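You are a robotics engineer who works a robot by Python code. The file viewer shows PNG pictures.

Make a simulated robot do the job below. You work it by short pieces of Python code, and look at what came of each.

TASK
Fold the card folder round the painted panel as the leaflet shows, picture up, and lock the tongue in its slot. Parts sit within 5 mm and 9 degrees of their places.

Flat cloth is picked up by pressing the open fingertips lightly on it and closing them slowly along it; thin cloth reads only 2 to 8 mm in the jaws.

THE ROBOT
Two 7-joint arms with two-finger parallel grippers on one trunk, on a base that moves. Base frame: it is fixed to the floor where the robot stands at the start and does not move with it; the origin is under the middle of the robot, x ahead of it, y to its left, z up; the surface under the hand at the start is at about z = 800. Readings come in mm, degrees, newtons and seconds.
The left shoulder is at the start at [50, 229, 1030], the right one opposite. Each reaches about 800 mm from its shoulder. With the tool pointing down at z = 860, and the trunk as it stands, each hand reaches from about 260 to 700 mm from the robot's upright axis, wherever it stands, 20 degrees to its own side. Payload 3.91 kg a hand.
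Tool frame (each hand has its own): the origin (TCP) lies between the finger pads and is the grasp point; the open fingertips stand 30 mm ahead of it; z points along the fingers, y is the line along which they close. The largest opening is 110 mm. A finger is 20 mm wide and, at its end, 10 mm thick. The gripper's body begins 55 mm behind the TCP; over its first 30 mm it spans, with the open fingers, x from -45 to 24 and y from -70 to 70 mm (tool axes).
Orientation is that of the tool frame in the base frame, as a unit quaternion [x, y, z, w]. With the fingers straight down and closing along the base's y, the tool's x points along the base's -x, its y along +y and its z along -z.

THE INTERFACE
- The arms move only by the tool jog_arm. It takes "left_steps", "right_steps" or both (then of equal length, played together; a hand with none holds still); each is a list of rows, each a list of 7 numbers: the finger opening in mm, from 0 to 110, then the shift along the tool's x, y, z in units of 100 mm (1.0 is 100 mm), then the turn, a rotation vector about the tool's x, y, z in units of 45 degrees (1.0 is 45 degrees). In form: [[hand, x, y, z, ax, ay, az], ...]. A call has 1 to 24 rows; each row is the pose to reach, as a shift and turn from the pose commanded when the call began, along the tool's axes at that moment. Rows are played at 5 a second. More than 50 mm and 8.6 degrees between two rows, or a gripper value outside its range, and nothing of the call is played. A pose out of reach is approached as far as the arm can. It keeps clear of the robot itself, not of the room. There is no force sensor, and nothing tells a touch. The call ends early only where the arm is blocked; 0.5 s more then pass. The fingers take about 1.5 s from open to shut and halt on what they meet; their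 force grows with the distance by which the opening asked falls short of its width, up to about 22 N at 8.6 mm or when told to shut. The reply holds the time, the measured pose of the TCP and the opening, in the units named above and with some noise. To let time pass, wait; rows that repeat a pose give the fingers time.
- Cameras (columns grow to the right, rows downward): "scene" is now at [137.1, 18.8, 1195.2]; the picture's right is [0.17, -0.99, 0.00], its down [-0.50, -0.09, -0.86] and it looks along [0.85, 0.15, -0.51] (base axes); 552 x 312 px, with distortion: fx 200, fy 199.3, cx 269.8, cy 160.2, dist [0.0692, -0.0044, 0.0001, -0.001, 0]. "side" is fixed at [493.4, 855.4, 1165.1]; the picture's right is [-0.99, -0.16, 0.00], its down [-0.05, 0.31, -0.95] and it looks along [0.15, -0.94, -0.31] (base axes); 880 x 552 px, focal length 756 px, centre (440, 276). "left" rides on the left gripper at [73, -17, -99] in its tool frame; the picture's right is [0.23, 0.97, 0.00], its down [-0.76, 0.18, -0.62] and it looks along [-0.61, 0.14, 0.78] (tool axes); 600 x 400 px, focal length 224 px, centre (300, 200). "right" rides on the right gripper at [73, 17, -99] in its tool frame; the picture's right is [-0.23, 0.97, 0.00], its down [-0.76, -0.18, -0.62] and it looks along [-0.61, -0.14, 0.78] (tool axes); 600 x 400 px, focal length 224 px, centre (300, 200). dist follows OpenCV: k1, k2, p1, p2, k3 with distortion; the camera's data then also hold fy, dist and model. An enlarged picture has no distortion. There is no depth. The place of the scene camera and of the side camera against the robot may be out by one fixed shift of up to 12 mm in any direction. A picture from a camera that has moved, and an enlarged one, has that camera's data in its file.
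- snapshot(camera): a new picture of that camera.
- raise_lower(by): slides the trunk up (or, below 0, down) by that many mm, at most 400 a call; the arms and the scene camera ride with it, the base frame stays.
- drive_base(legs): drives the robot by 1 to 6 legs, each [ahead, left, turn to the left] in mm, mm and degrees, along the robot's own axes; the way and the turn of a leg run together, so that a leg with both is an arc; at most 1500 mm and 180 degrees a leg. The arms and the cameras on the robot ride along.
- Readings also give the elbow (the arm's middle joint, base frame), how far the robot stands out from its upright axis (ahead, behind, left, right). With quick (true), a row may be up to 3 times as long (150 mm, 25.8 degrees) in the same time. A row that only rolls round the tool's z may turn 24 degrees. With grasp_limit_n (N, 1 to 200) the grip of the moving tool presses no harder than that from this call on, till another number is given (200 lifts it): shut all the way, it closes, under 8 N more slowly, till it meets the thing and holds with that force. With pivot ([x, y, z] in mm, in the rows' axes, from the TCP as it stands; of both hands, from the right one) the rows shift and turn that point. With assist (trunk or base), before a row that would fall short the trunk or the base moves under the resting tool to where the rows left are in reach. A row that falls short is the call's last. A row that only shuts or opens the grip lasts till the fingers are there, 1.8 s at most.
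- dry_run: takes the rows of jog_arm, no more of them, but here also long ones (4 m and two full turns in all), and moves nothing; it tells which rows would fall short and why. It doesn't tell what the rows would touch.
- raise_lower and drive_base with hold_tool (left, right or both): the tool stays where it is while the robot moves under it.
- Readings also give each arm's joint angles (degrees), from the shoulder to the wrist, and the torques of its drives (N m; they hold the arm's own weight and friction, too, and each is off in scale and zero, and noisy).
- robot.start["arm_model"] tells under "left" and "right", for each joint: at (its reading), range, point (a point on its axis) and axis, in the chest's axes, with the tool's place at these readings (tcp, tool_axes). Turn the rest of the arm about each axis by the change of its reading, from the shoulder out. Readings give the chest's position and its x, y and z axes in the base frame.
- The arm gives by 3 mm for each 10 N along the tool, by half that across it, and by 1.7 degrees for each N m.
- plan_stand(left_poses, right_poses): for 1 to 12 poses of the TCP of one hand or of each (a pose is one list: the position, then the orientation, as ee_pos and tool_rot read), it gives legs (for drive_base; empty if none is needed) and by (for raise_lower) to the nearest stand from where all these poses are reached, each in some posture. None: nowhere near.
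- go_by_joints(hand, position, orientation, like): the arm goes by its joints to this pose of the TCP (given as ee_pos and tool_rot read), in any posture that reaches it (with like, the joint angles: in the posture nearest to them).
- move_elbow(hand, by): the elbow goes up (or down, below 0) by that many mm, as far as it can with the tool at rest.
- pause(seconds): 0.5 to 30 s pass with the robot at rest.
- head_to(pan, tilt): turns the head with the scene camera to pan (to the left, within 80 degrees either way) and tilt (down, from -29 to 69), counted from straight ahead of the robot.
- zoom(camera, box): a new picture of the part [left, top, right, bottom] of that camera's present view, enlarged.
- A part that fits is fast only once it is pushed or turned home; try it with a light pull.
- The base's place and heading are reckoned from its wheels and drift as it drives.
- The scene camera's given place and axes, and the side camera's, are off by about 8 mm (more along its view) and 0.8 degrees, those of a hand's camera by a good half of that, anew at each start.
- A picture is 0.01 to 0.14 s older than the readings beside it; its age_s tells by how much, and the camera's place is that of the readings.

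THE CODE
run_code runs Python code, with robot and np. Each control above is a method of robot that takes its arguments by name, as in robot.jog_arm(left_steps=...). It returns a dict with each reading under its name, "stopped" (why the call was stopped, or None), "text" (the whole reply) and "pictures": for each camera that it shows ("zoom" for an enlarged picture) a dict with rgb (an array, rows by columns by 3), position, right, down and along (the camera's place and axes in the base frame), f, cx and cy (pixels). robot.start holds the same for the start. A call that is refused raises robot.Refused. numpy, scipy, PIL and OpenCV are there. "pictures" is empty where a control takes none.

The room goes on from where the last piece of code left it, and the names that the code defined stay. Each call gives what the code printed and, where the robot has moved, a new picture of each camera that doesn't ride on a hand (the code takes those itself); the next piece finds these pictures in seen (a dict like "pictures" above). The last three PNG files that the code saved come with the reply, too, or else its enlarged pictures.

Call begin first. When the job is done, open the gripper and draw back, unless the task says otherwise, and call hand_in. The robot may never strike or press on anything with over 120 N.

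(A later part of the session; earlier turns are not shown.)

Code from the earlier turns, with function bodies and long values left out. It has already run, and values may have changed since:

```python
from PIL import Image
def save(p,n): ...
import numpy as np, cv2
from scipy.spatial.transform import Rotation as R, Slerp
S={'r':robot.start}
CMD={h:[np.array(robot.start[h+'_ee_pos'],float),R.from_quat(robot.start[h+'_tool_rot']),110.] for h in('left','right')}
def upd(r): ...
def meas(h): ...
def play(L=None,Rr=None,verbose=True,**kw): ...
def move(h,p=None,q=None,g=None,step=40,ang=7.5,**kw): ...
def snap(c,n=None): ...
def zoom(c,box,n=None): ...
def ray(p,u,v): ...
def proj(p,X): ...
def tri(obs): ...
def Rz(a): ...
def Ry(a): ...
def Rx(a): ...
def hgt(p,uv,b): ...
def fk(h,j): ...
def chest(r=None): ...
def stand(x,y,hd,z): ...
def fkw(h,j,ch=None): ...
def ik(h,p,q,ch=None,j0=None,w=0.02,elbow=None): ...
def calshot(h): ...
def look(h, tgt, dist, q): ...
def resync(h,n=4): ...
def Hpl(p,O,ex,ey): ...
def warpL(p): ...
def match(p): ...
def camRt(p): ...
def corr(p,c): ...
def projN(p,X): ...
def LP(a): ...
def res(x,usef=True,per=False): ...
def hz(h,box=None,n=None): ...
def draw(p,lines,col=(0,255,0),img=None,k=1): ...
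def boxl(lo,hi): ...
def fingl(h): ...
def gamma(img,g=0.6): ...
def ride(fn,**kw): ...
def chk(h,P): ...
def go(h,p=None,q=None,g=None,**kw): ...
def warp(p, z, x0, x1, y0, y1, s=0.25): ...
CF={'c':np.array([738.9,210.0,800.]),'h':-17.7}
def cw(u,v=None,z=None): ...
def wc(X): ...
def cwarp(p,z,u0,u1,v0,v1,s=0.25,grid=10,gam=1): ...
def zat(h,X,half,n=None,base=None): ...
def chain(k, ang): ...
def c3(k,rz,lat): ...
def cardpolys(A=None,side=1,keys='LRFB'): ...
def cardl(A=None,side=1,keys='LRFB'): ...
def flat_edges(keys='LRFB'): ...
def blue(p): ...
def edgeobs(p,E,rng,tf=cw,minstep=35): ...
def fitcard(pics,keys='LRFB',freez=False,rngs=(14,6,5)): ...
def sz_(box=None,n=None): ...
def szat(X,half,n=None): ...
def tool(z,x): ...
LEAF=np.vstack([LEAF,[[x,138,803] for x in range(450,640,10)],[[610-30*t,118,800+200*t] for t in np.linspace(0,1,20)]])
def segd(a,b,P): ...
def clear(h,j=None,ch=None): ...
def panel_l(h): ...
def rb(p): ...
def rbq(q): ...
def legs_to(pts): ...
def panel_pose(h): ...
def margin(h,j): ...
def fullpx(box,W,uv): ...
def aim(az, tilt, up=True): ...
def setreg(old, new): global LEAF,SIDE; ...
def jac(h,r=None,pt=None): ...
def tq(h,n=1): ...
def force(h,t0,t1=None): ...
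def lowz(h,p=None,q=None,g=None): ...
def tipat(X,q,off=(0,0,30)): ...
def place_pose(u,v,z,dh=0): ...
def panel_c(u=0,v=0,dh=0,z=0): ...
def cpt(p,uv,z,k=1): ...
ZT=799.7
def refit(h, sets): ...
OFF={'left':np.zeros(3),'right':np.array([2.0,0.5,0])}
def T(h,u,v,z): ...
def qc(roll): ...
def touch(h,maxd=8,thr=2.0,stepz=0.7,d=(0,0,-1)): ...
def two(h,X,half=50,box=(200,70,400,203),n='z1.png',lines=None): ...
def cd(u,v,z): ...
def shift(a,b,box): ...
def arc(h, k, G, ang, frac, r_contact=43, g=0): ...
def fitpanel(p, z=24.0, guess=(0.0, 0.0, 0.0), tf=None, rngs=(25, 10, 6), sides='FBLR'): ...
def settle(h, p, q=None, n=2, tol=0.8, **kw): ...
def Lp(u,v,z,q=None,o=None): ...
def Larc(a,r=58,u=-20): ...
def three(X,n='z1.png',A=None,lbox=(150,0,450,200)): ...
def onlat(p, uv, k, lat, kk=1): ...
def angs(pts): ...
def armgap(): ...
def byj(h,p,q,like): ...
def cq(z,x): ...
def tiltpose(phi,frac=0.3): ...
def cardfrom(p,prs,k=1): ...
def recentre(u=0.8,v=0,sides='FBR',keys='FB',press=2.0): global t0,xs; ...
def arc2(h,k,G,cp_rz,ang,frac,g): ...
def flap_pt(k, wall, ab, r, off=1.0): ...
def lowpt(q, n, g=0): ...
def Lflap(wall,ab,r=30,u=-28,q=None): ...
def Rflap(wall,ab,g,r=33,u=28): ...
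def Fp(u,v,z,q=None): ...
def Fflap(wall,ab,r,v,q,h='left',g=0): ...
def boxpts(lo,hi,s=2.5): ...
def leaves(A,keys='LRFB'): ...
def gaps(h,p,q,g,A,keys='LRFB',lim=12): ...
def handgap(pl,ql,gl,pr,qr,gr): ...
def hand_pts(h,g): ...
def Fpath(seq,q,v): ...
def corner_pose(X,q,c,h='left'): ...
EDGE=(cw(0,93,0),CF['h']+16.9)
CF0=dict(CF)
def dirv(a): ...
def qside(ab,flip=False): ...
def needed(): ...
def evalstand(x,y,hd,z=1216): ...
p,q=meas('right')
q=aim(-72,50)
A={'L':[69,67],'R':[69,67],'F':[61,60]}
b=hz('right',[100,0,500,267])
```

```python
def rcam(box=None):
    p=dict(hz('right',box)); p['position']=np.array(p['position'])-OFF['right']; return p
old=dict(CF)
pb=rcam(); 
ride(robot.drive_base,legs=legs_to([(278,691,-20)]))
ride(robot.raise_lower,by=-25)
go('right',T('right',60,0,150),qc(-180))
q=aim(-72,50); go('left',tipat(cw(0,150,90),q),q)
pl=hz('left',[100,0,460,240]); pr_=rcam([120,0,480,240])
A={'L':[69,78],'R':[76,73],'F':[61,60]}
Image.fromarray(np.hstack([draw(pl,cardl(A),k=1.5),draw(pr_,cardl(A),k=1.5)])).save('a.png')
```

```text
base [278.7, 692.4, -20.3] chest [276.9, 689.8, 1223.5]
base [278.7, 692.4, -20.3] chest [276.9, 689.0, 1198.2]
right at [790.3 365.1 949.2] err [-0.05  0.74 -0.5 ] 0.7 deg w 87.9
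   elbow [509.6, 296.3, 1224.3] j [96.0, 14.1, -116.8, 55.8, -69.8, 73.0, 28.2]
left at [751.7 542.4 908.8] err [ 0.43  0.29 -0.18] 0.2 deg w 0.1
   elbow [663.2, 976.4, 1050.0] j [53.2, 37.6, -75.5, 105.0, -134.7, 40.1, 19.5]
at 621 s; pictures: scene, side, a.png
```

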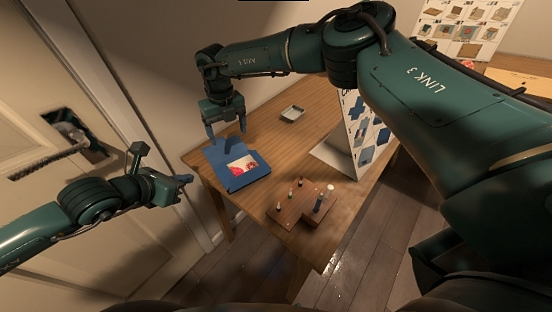

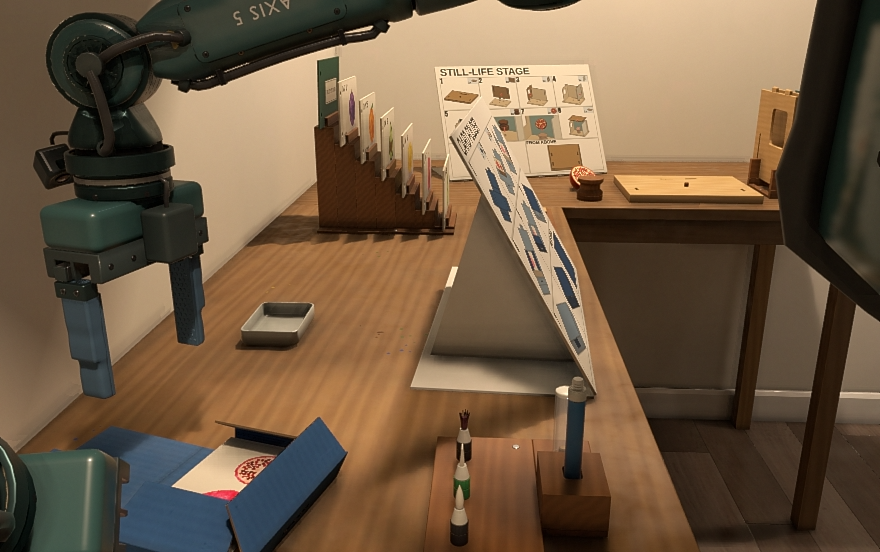

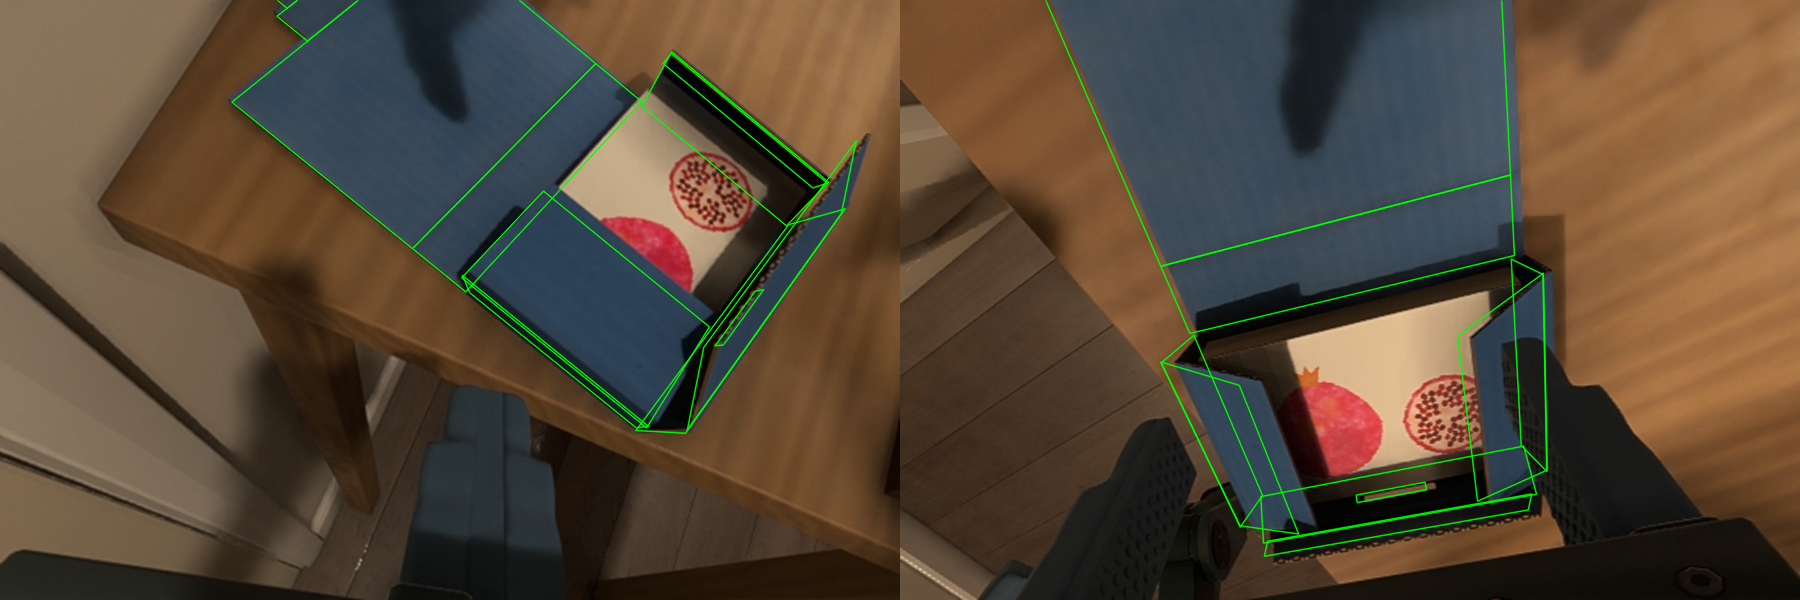

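```python
print(CF); fitcard([pl],keys='B',rngs=(8,5,4)); CL=dict(CF)
fitcard([pr_],keys='B',rngs=(12,6,4)); CR=dict(CF)
print('right sees card shifted by',CR['c']-CL['c'],CR['h']-CL['h'])
z1=zat('right',cw(45,0,10)+OFF['right'],115); z1=dict(z1); z1['position']=np.array(z1['position'])-OFF['right']
L=cardl(A,keys='B')
try:
    pc=panel_c(0,0,0); print(np.array(pc).shape)
except Exception as ex: print(ex)
L+=[cw(np.array([[45,70,24],[45,-70,24],[45,-70,2],[45,70,2],[45,70,24],[-45,70,24],[-45,-70,24],[45,-70,24]],float))]
Image.fromarray(draw(z1,L,img=gamma(z1['rgb'],.5),k=2.5)).save('a.png')
CF.update(CL)
```

```text
{'c': array([729.64, 373.03, 799.7 ]), 'h': np.float64(-11.042727369213546)}
card [731.27 372.02 799.7 ] -11.04 n 64 med 0.20100069543017668
Traceback (most recent call last):
  File "code122", line 3, in <module>
    fitcard([pr_],keys='B',rngs=(12,6,4)); CR=dict(CF)
    ~~~~~~~^^^^^^^^^^^^^^^^^^^^^^^^^^^^^^
  File "code25", line 64, in fitcard
    s=least_squares(f,np.zeros(4),loss='soft_l1',f_scale=0.7)
  File "code25", line 63, in f
    return np.concatenate(out)
           ~~~~~~~~~~~~~~^^^^^
ValueError: need at least one array to concatenate
at 621 s; pictures: none, as the robot has not moved
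```

```python
CF.update(CL); OFF['right']=np.array([1.0,0.5,0])
def rz_(X,half):
    z1=dict(zat('right',np.array(X)+OFF['right'],half)); z1['position']=np.array(z1['position'])-OFF['right']; return z1
z1=rz_(cw(40,0,10),110)
PAN=np.array([[45,70,24],[45,-70,24],[45,-70,2],[45,70,2],[45,70,24],[-45,70,24],[-45,-70,24],[45,-70,24]],float)
L=cardl(A,keys='B')+[cw(PAN)]
Image.fromarray(draw(z1,L,img=gamma(z1['rgb'],.5),k=2.5)).save('a.png')
```

```text
at 621 s; pictures: a.png
```

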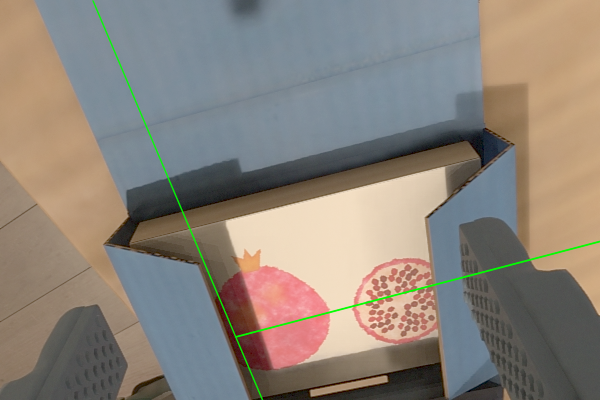

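```python
def dr(p,L,k=2,g=.6):
    p=dict(p); p['rgb']=gamma(p['rgb'],g); return draw(p,L,k=k)
Image.fromarray(dr(z1,L,2.5,.5)).save('a.png')
```

```text
at 621 s; pictures: a.png
```

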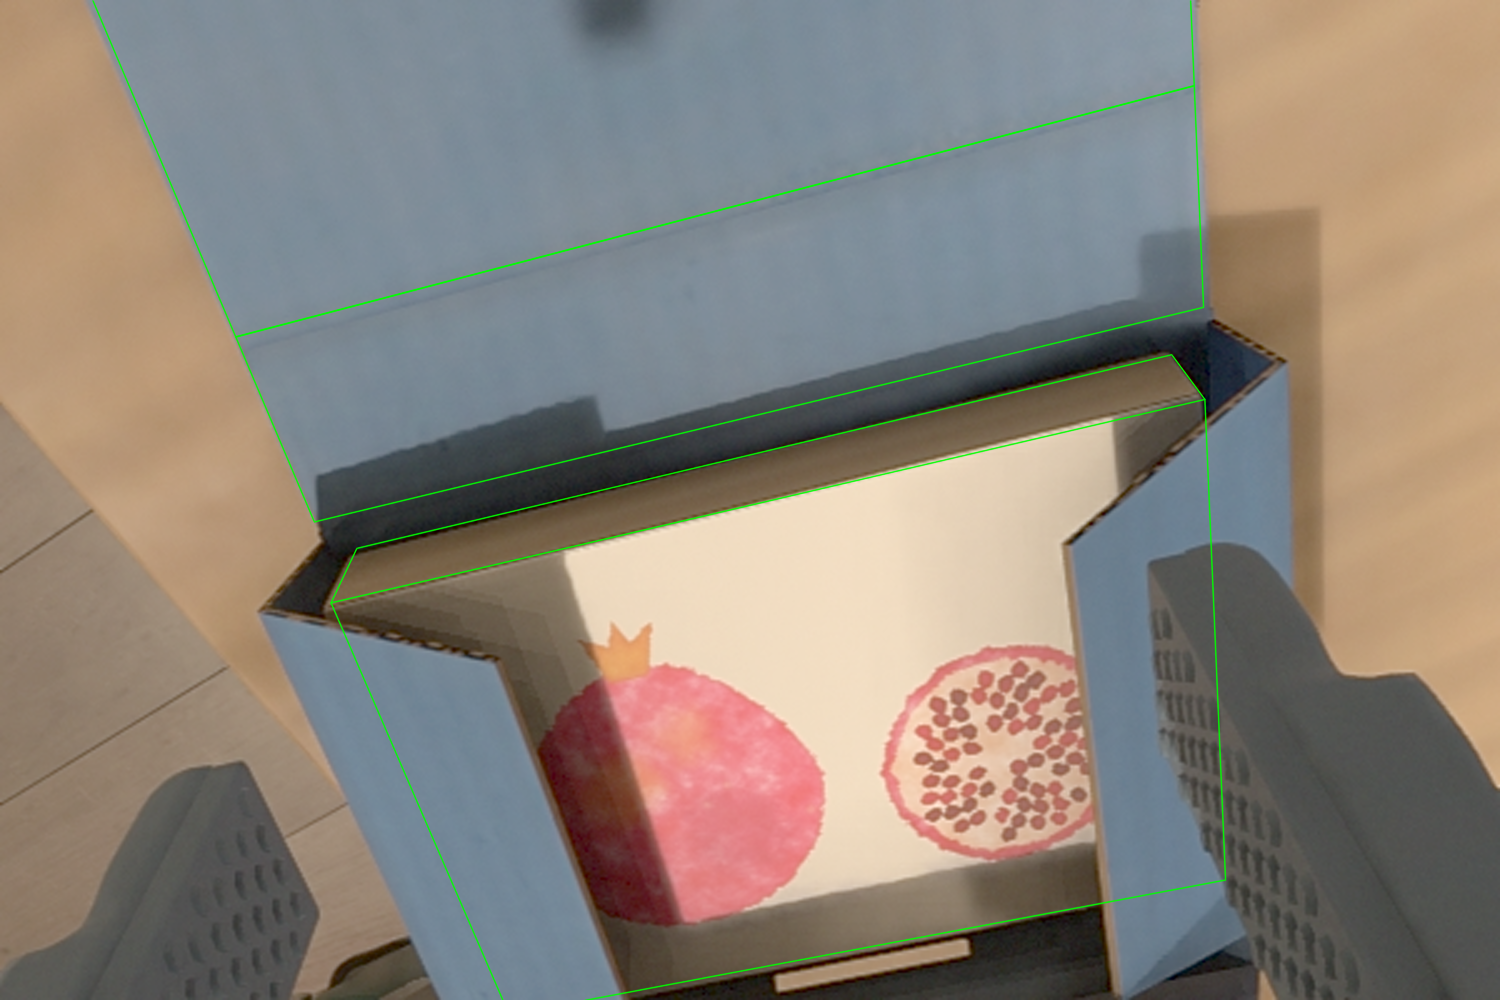

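```python
q=aim(-72,50); go('left',tipat(cw(0,200,90),q),q,verbose=False)
go('right',T('right',-15,0,150),qc(-90),g=108); go('right',None,qc(0)); print(clear('right'))
go('right',T('right',-15,1.5,86),step=20)
t0=tq('right',3)
print(gaps('right',*meas('right'),108,A))
a=hz('left',[150,0,450,200]); b=rcam([100,0,500,267])
Image.fromarray(np.hstack([dr(a,cardl(A)+fingl('right'),1.5),dr(b,cardl(A),1.5)])).save('a.png')
```

```text
right at [716.4 374.2 952.3] err [-1.14 -1.19  2.6 ] 0.3 deg w 107.5
   elbow [461.8, 238.7, 1233.0] j [98.7, 27.6, -113.8, 83.2, -79.5, 71.4, -47.3]
right at [716.9 376.4 951.4] err [-0.64  1.01  1.7 ] 0.2 deg w 107.5
   elbow [467.4, 234.1, 1223.5] j [95.6, 28.3, -109.7, 82.7, -82.6, 73.6, -136.8]
{'upper': 172, 'fore': 158, 'wrist': 223, 'body': 189, 'cam': 246, 'camz': 1027, 'elbow': array([ 463.,  239., 1223.])}
right at [717.4 377.4 886.6] err [-0.43  0.54  0.9 ] 0.2 deg w 107.5
   elbow [470.8, 244.0, 1186.2] j [88.8, 26.2, -111.6, 79.1, -86.6, 67.9, -136.9]
{'f+:L1': (9.2, 'r41', 's6', 't-10'), 'f-:R1': (9.3, 'r40', 's-6', 't-10')}
at 632 s; pictures: scene, side, a.png
```

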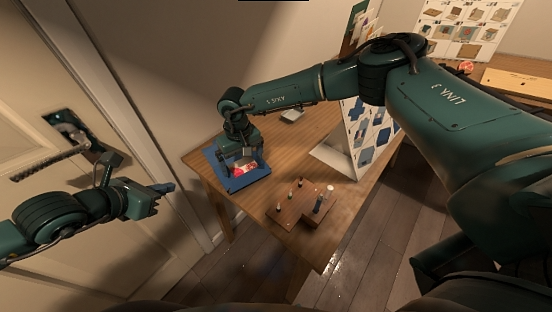

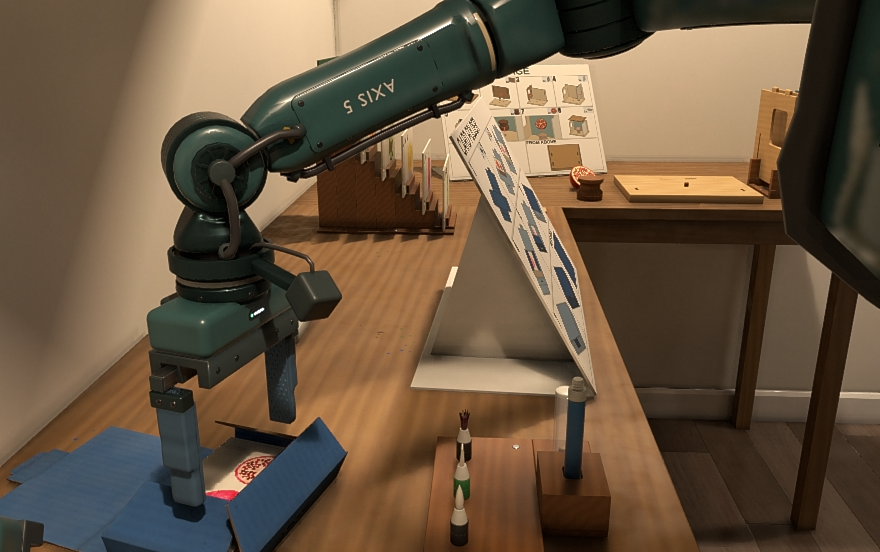

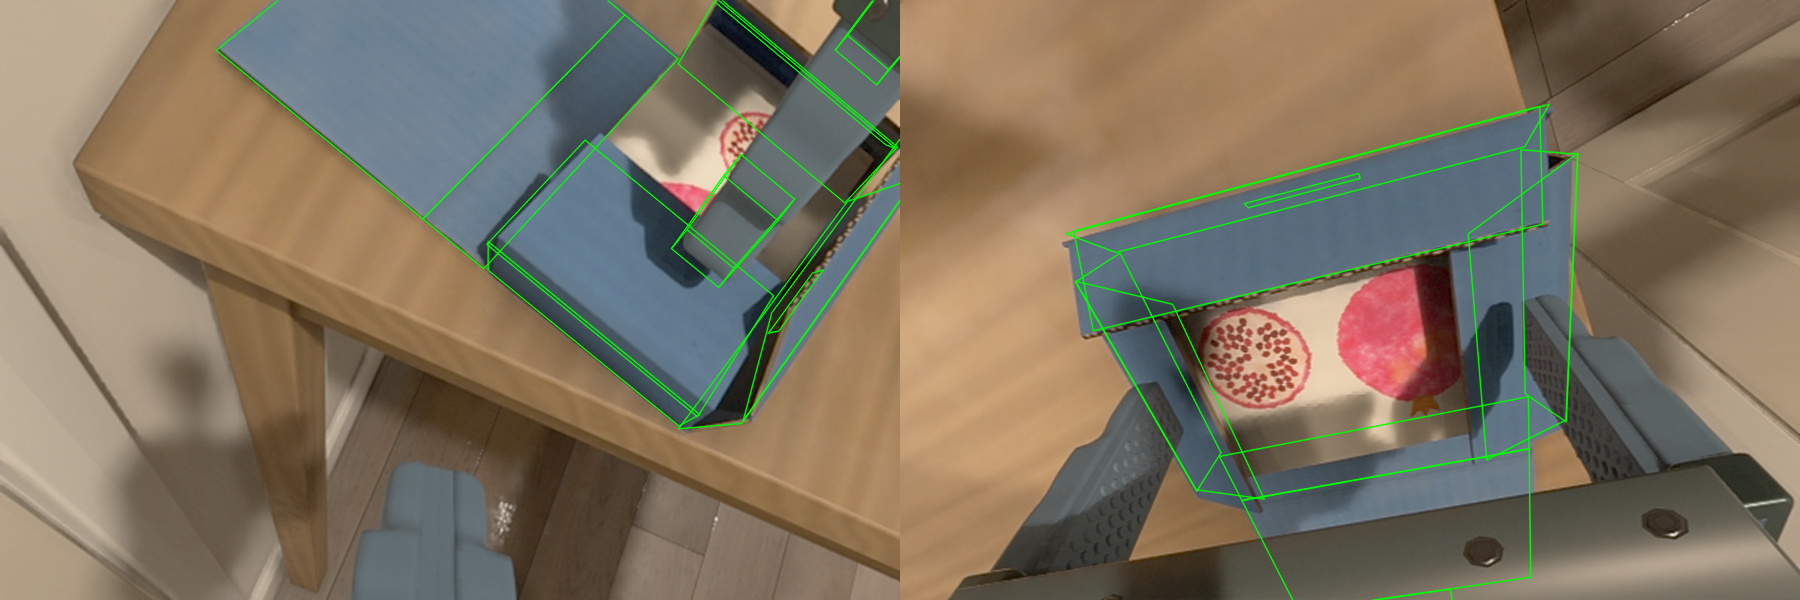

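```python
def clamp(u,q,F=12,g0=108,g1=84,v=0.):
    P=[(T('right',u,v,30+z),q,g) for z,g in[(48,g0),(43,g0-(g0-g1)*.25),(38,g0-(g0-g1)*.5),(33,g0-(g0-g1)*.75),(28,g1),(26,g1)]]
    play(None,P,verbose=False)
    for i in range(8):
        f=force('right',t0,tq('right',2)); print('  cmd z %.1f meas %.1f'%(CMD['right'][0][2]-ZT-30,meas('right')[0][2]-ZT-30),f.round(1))
        if f[2]>F-1: break
        move('right',CMD['right'][0]-[0,0,min(3,max(1,(F-f[2])/2.5))],verbose=False)
clamp(-15,qc(0),13)
A['L']=[90,94]; A['R']=[90,94]
a=hz('left',[150,0,450,200]); b=rcam([100,0,500,267])
Image.fromarray(np.hstack([dr(a,cardl(A)+fingl('right'),1.5),dr(b,cardl(A),1.5)])).save('a.png')
```

```text
cmd z 26.0 meas 29.1 [-0.1 -0.2  3.2]
  cmd z 23.0 meas 27.8 [-1.2 -0.1  6.2]
  cmd z 20.3 meas 27.6 [-3.6 -1.4 10.2]
  cmd z 19.1 meas 27.5 [-3.9 -0.6 14.5]
at 636 s; pictures: scene, side, a.png
```

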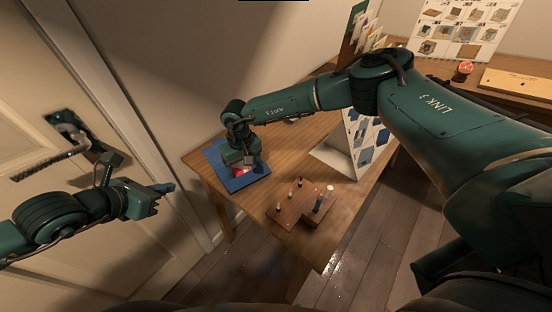

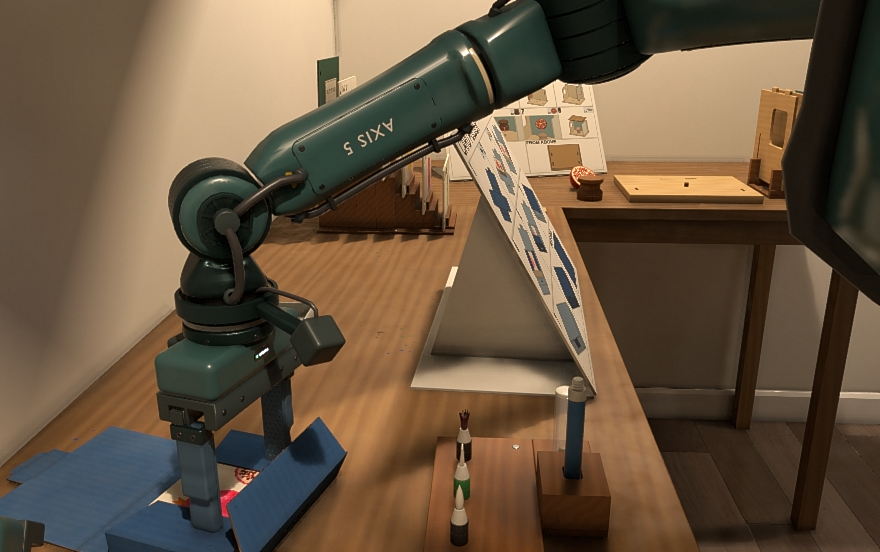

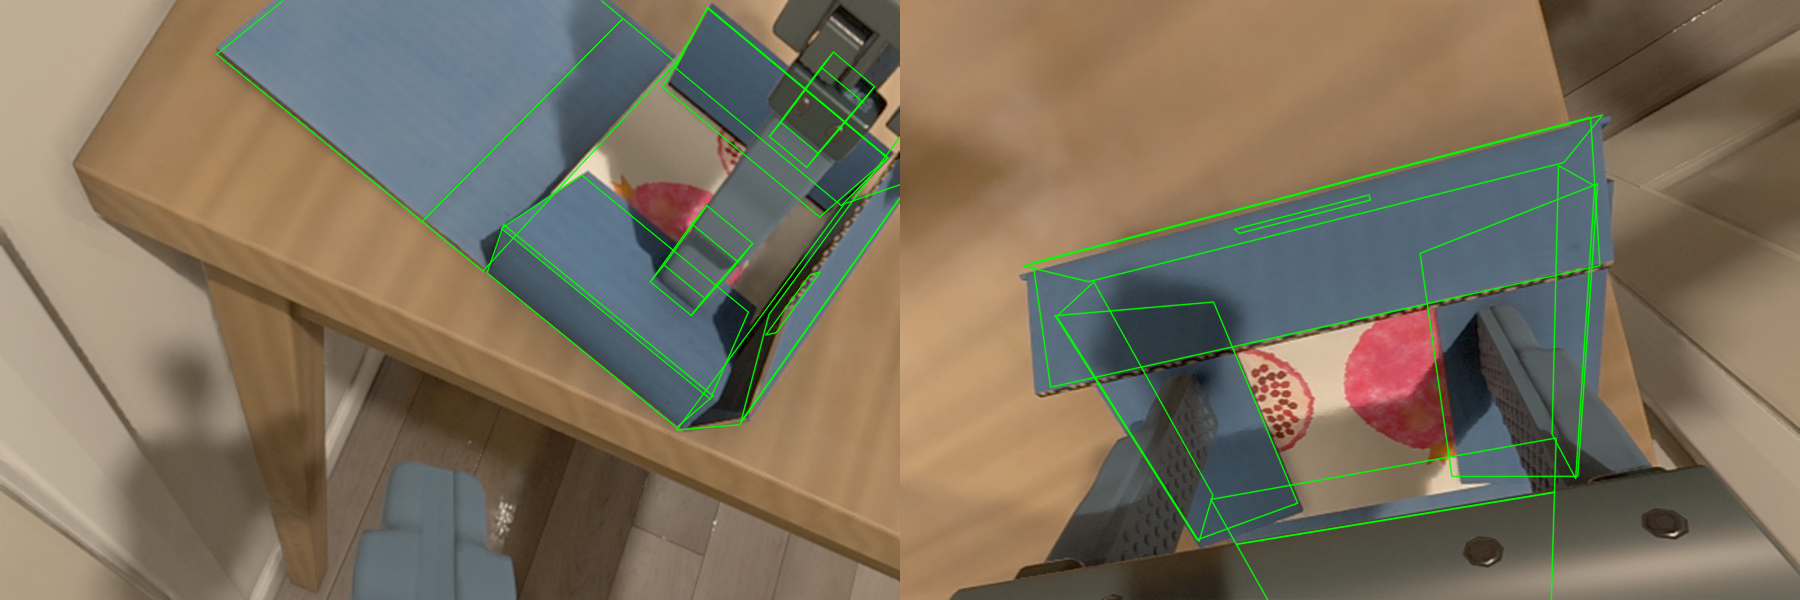

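```python
def drag(c_new,h_new,h='right',step=6,ang=2.5):
    Rm=Rz(h_new-CF['h']); c=CMD[h]; p=Rm.apply(c[0]-OFF[h]-CF['c'])+np.array(c_new)+OFF[h]
    tx=chk(h,[(p,Rm*c[1],c[2])])
    if 'every row' not in tx: raise RuntimeError(tx)
    move(h,p,Rm*c[1],step=step,ang=ang); CF['c']=np.array(c_new,float); CF['h']=h_new
CF_before=dict(CF)
EDGE=(cw(0,93.3,0),CF['h']+16.9)
drag([718,379,ZT],0.)
print(force('right',t0))
a=hz('left',[130,0,460,220]); b=rcam([100,0,500,267])
EL=[np.array([EDGE[0]+Rz(EDGE[1]).apply([s,0,0]) for s in(-150,200)])]
Image.fromarray(np.hstack([dr(a,cardl(A)+EL,1.5),dr(b,cardl(A),1.5)])).save('a.png')
```

```text
right at [704.4 379.4 856.9] err [ 0.4  -0.1   8.05] 0.8 deg w 83.6
[ 1.6   0.03 12.62]
at 638 s; pictures: scene, side, a.png
```

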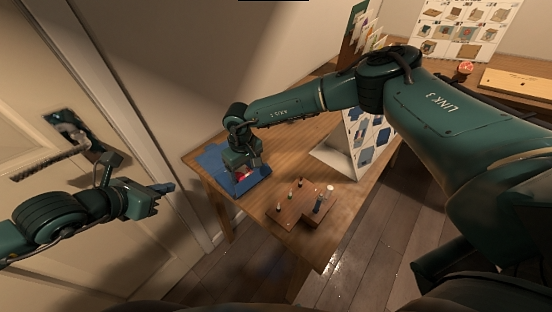

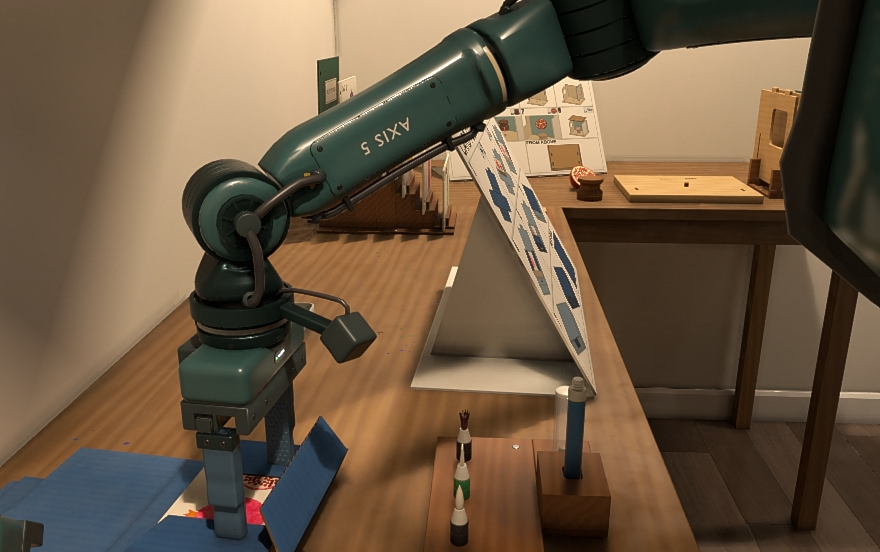

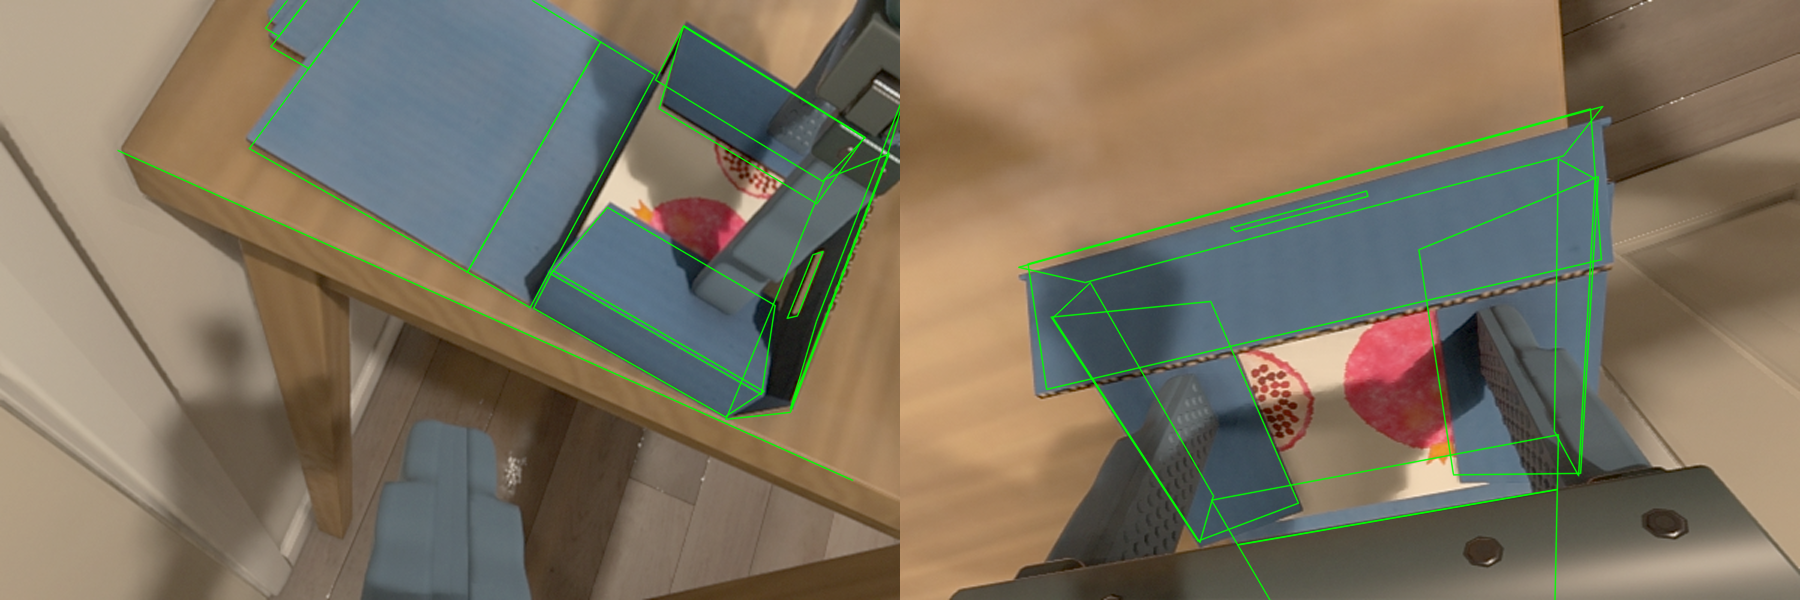

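```python
drag([705,395,ZT],11.5)
move('right',CMD['right'][0]+[0,-2,0],verbose=False)
print(force('right',t0))
a=hz('left',[130,0,460,220]); b=rcam([100,0,500,267])
fitcard([a],keys='B',rngs=(10,6,4))
def overhang(u,v=75.3): return float(Rz(-EDGE[1]).apply(cw(u,v,0)-EDGE[0])[1])
print([round(overhang(u),1) for u in(-51,0,51,82,105,140,187)])
Image.fromarray(np.hstack([dr(a,cardl(A)+EL,1.5),dr(b,cardl(A),1.5)])).save('a.png')
```

```text
right at [692.7 391.5 856.8] err [ 1.4  -1.01  7.95] 0.9 deg w 83.7
[ 0.95 -0.59 12.16]
card [708.63 390.4  799.7 ] 10.45 n 95 med 0.555329011272622
[2.3, 6.4, 10.5, 12.9, 14.8, 17.6, 21.3]
at 639 s; pictures: scene, side, a.png
```

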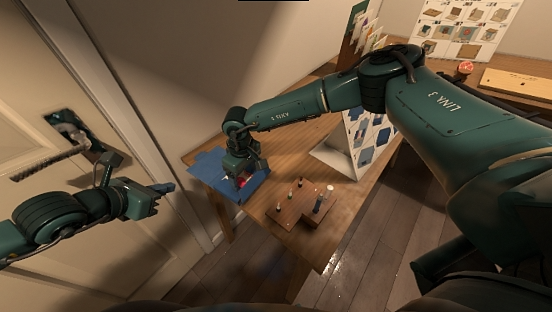

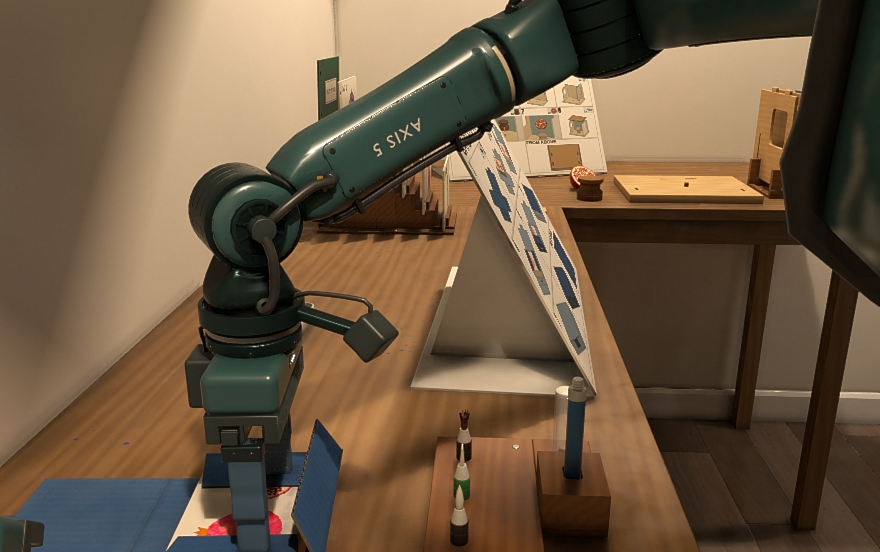

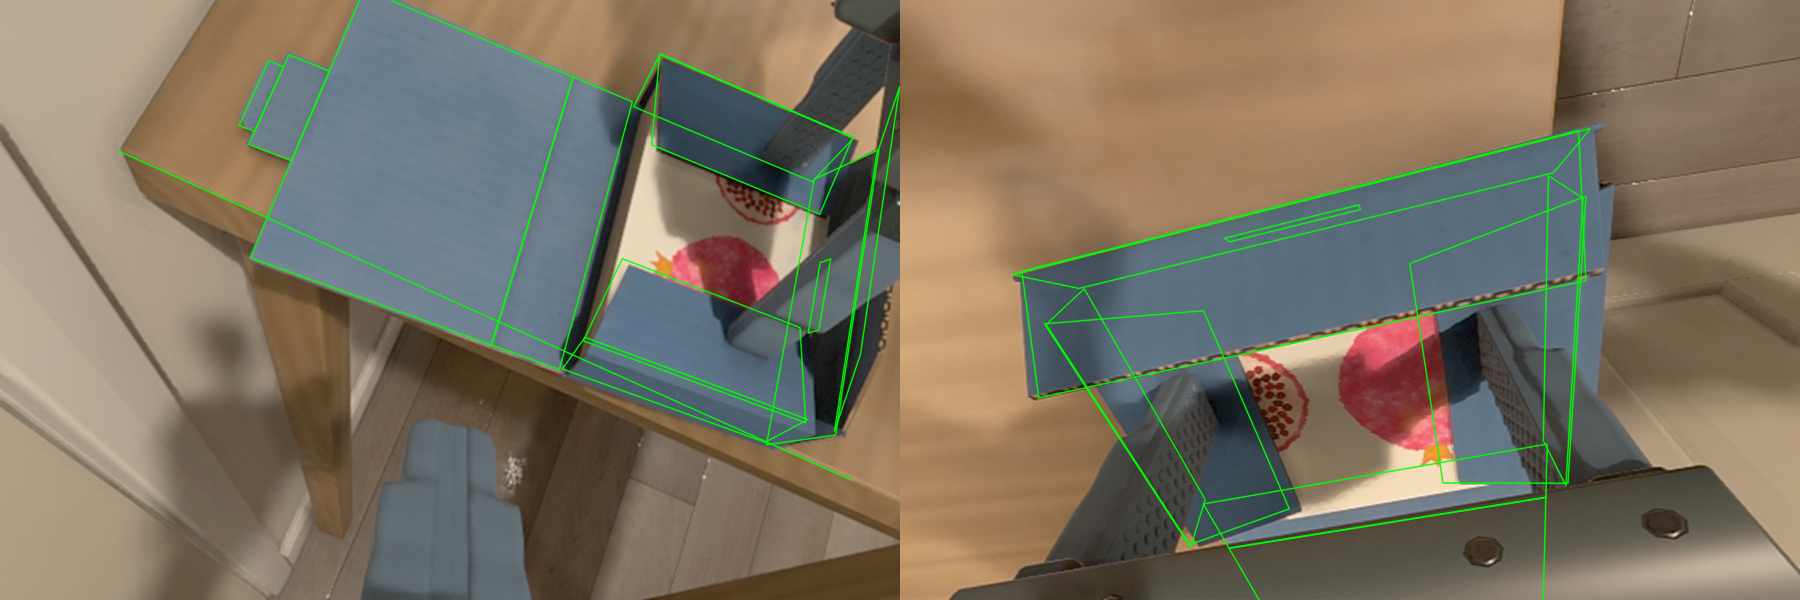

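```python
A['L']=[85,99]; A['R']=[92,92]
q0=qside(0)
go('left',cw(60,170,50),qside(30),g=30)
go('left',cw(118,125,1),q0,g=30,step=25)
a=hz('left',[150,40,450,240])
Image.fromarray(dr(a,cardl(A)+EL+fingl('left'),2)).save('a.png')
print(wc(meas('left')[0]))
```

```text
left at [736.4 567.8 850.6] err [-0.41 -0.66  0.9 ] 0.3 deg w 30.0
   elbow [510.4, 975.3, 924.9] j [10.8, 24.8, -36.6, 84.2, -44.3, 30.6, -51.7]
left at [800.5 535.9 802.8] err [-1.51  1.18  2.1 ] 0.4 deg w 30.0
   elbow [561.7, 899.2, 931.8] j [25.4, 14.4, -40.0, 52.8, -34.5, 42.8, -34.2]
[116.73 126.43   3.1 ]
at 644 s; pictures: scene, side, a.png
```

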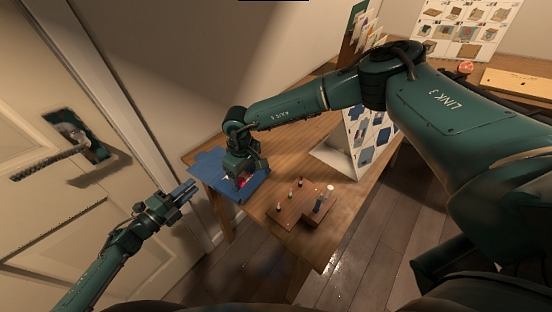

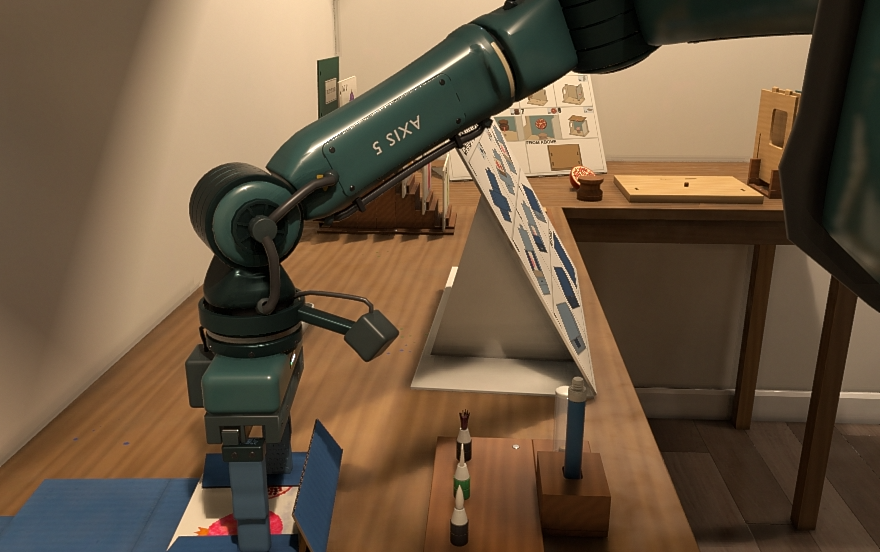

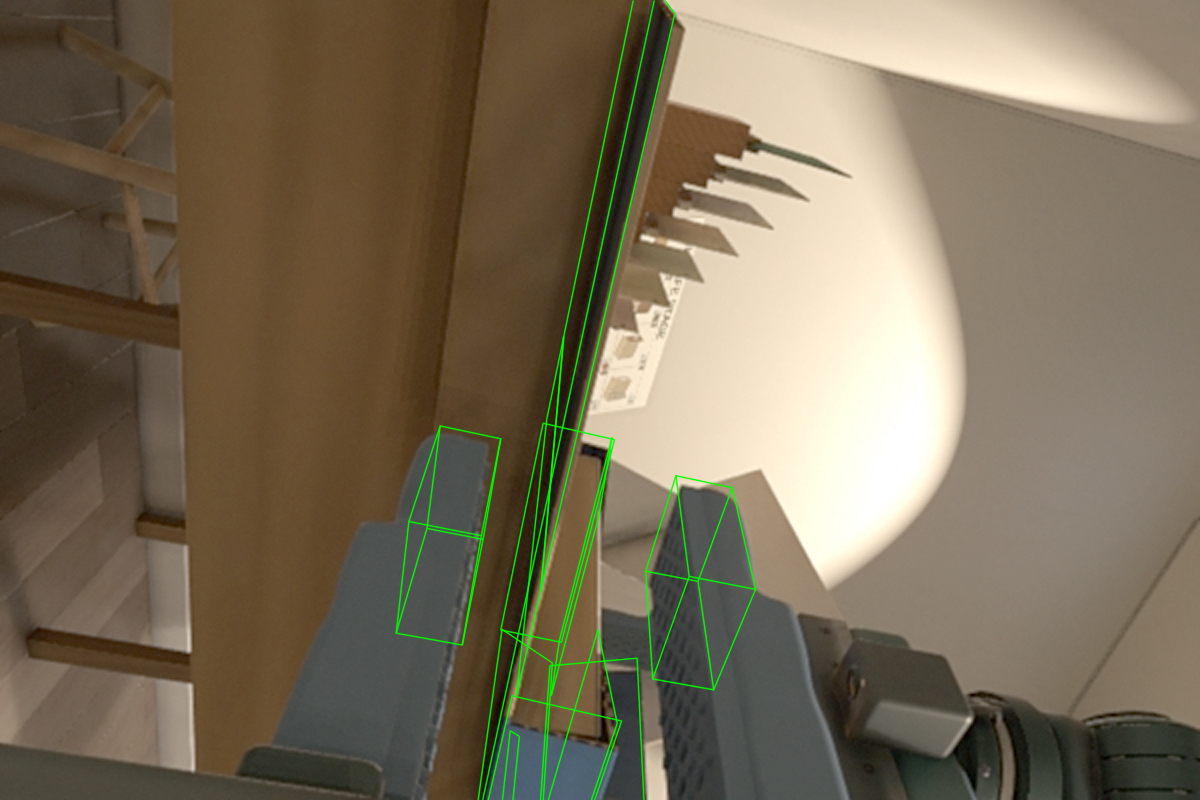

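```python
settle('left',cw(118,104,1.5),q0,step=10)
tl0=tq('left',3)
settle('left',cw(118,95.5,1.5),q0,step=4)
print(force('left',tl0))
move('left',g=8,verbose=False); move('left',g=0); upd(robot.pause(seconds=0.5))
print(force('left',tl0),S['r']['left_gripper_width'],wc(meas('left')[0]))
a=hz('left',[200,80,400,213]); b=rcam([150,100,450,300]); s_=zoom('scene',[170,130,290,210])
Image.fromarray(np.hstack([dr(a,cardl(A)+fingl('left'),1.5),cv2.resize(s_['rgb'],(900,600))])).save('a.png')
```

```text
left settled [-0.28 -0.33 -0.5 ]
left settled [ 2.06  0.11 -1.1 ]
[-0.    0.72  0.4 ]
left at [805.5 505.4 802.5] err [-0.68  0.58  1.16] 0.4 deg w 1.2
[-0.53  0.81 -1.12] 1.2 [116.12  95.53   2.8 ]
at 651 s; pictures: scene, side, a.png
```

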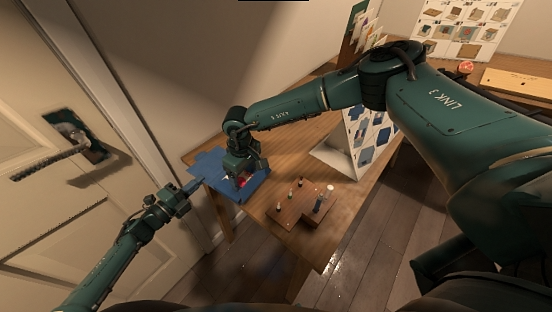

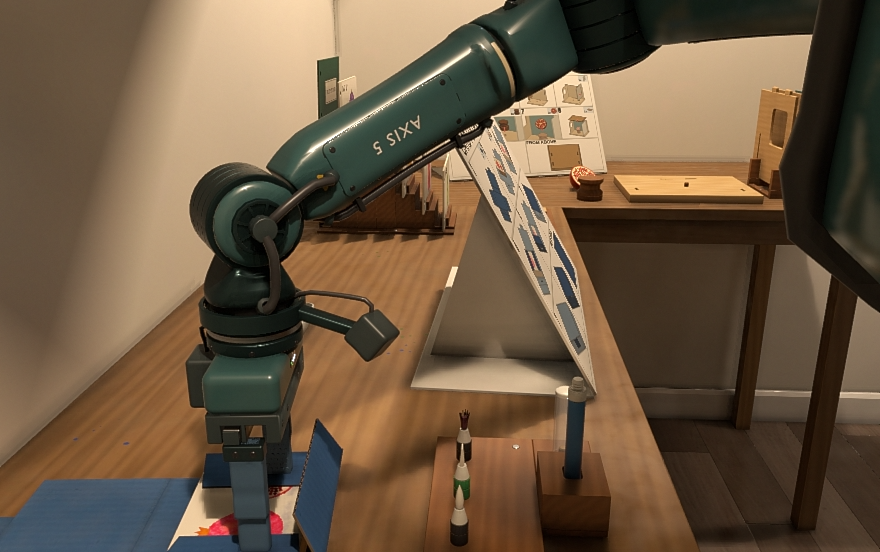

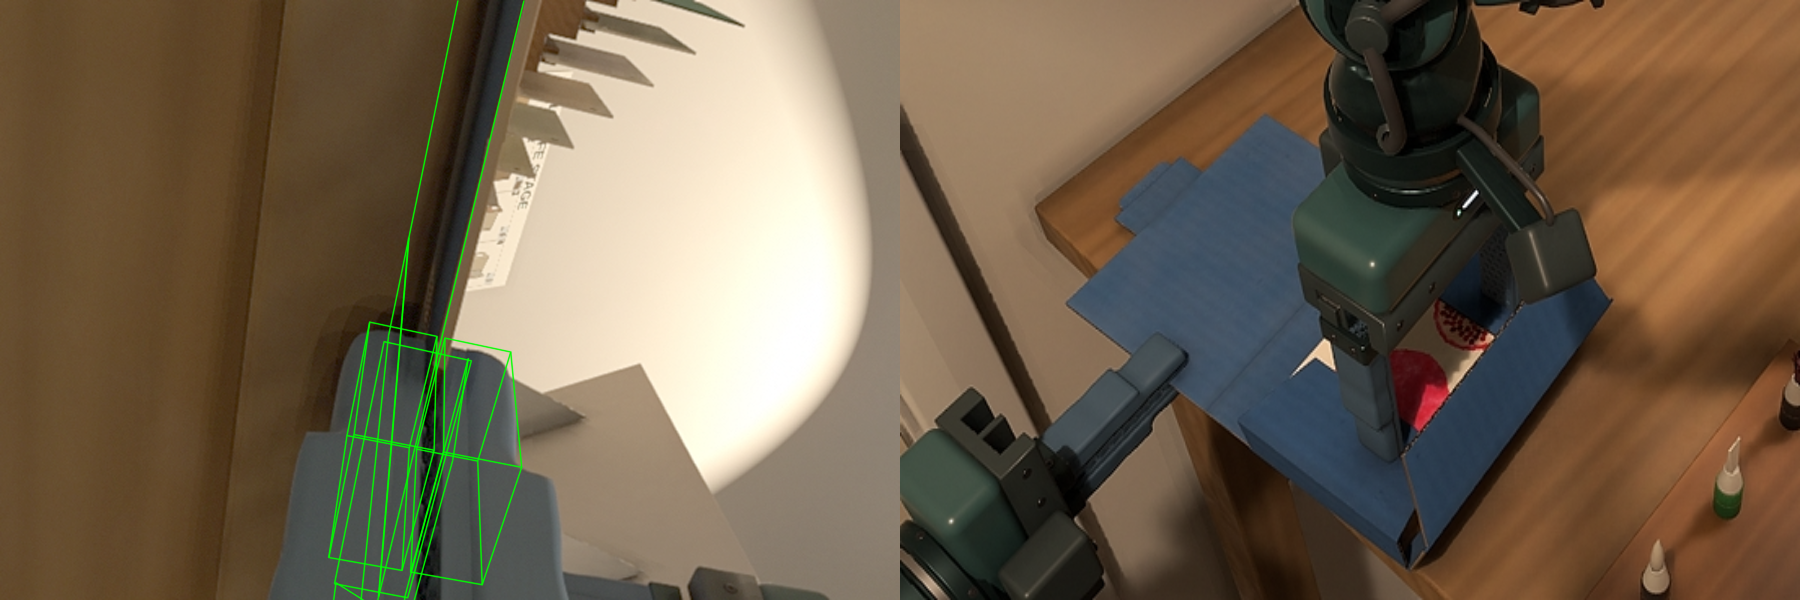

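```python
G0=(CMD['left'][0].copy(),CMD['left'][1])
def hinge_pose(G,X,ang):
    Rm=R.from_rotvec(cd(0,-1,0)*np.radians(ang)); return Rm.apply(G[0]-X)+X,Rm*G[1]
HB=cw(51.15,0,1)
P=[(*hinge_pose(G0,HB,a_),0) for a_ in range(5,66,5)]
P2=[(*hinge_pose(G0,HB,a_),0) for a_ in range(70,96,5)]
print(chk('left',P+P2))
play(P)
print(force('left',tl0),force('right',t0),S['r']['left_gripper_width'],wc(meas('right')[0]-OFF['right']))
A['B']=[65,0,0,0]
def view3(lbox=[150,0,450,300],sbox=[170,120,290,200],rbox=None,n='a.png',extra=[]):
    a=hz('left',lbox); s_=zoom('scene',sbox); ims=[dr(a,cardl(A)+extra,1.5),s_['rgb']]
    if rbox: ims.append(dr(rcam(rbox),cardl(A)+extra,1.5))
    ims=[cv2.resize(i,(int(i.shape[1]*560/i.shape[0]),560)) for i in ims]
    Image.fromarray(np.hstack(ims)).save(n); return a
a=view3()
```

```text
every row is in reach
left at [768.1 498.9 860.8] err [-0.3   1.05  0.44] 0.4 deg w 1.2
[ 1.04 -0.65 -3.28] [ 0.14 -0.5  12.93] 1.2 [-16.71   2.78  57.  ]
at 654 s; pictures: scene, side, a.png
```

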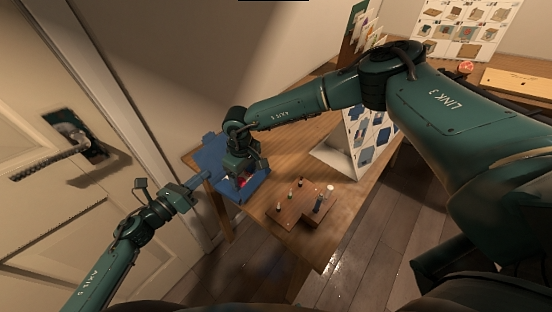

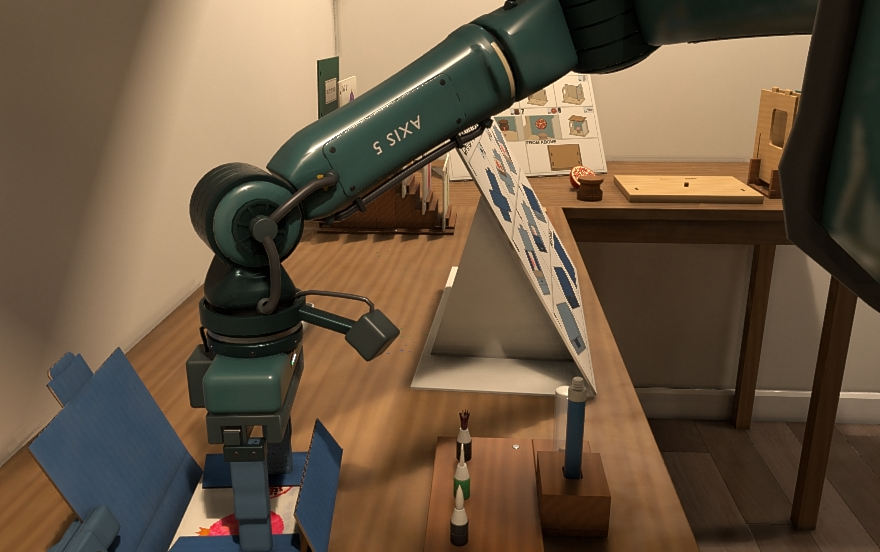

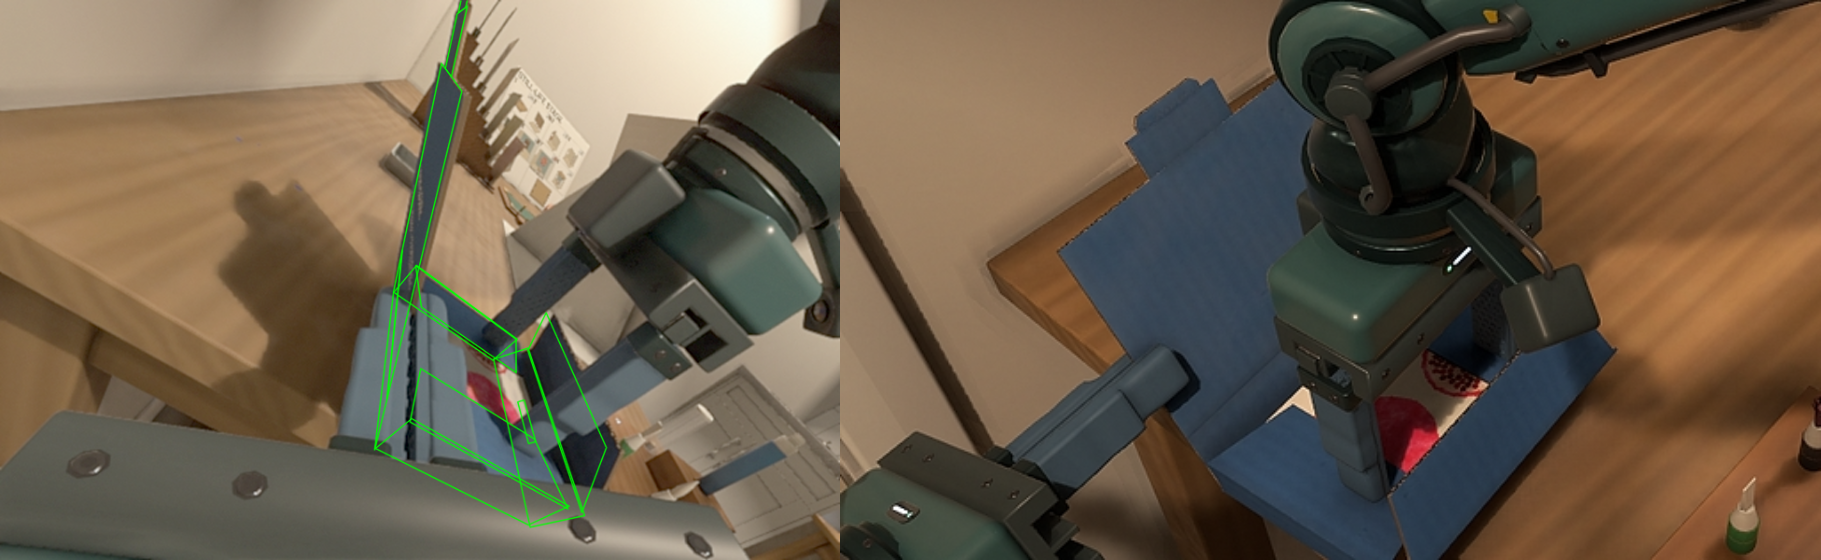

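```python
P2=[(*hinge_pose(G0,HB,a_),0) for a_ in (70,75,80,85,89,92,94)]
play(P2)
print(force('left',tl0),force('right',t0),S['r']['left_gripper_width'],wc(meas('right')[0]-OFF['right']))
A['B']=[91,3,0,0]
a=view3(); c=szat(cw(40,0,60),110); Image.fromarray(dr(c,cardl(A),1)).save('c.png')
```

```text
left at [735.5 491.5 868. ] err [-1.11 -0.49  1.98] 0.4 deg w 1.2
[ 2.58  0.24 -1.  ] [ 0.3  -0.63 11.7 ] 1.2 [-16.79   2.89  57.  ]
at 656 s; pictures: scene, side, a.png, c.png
```

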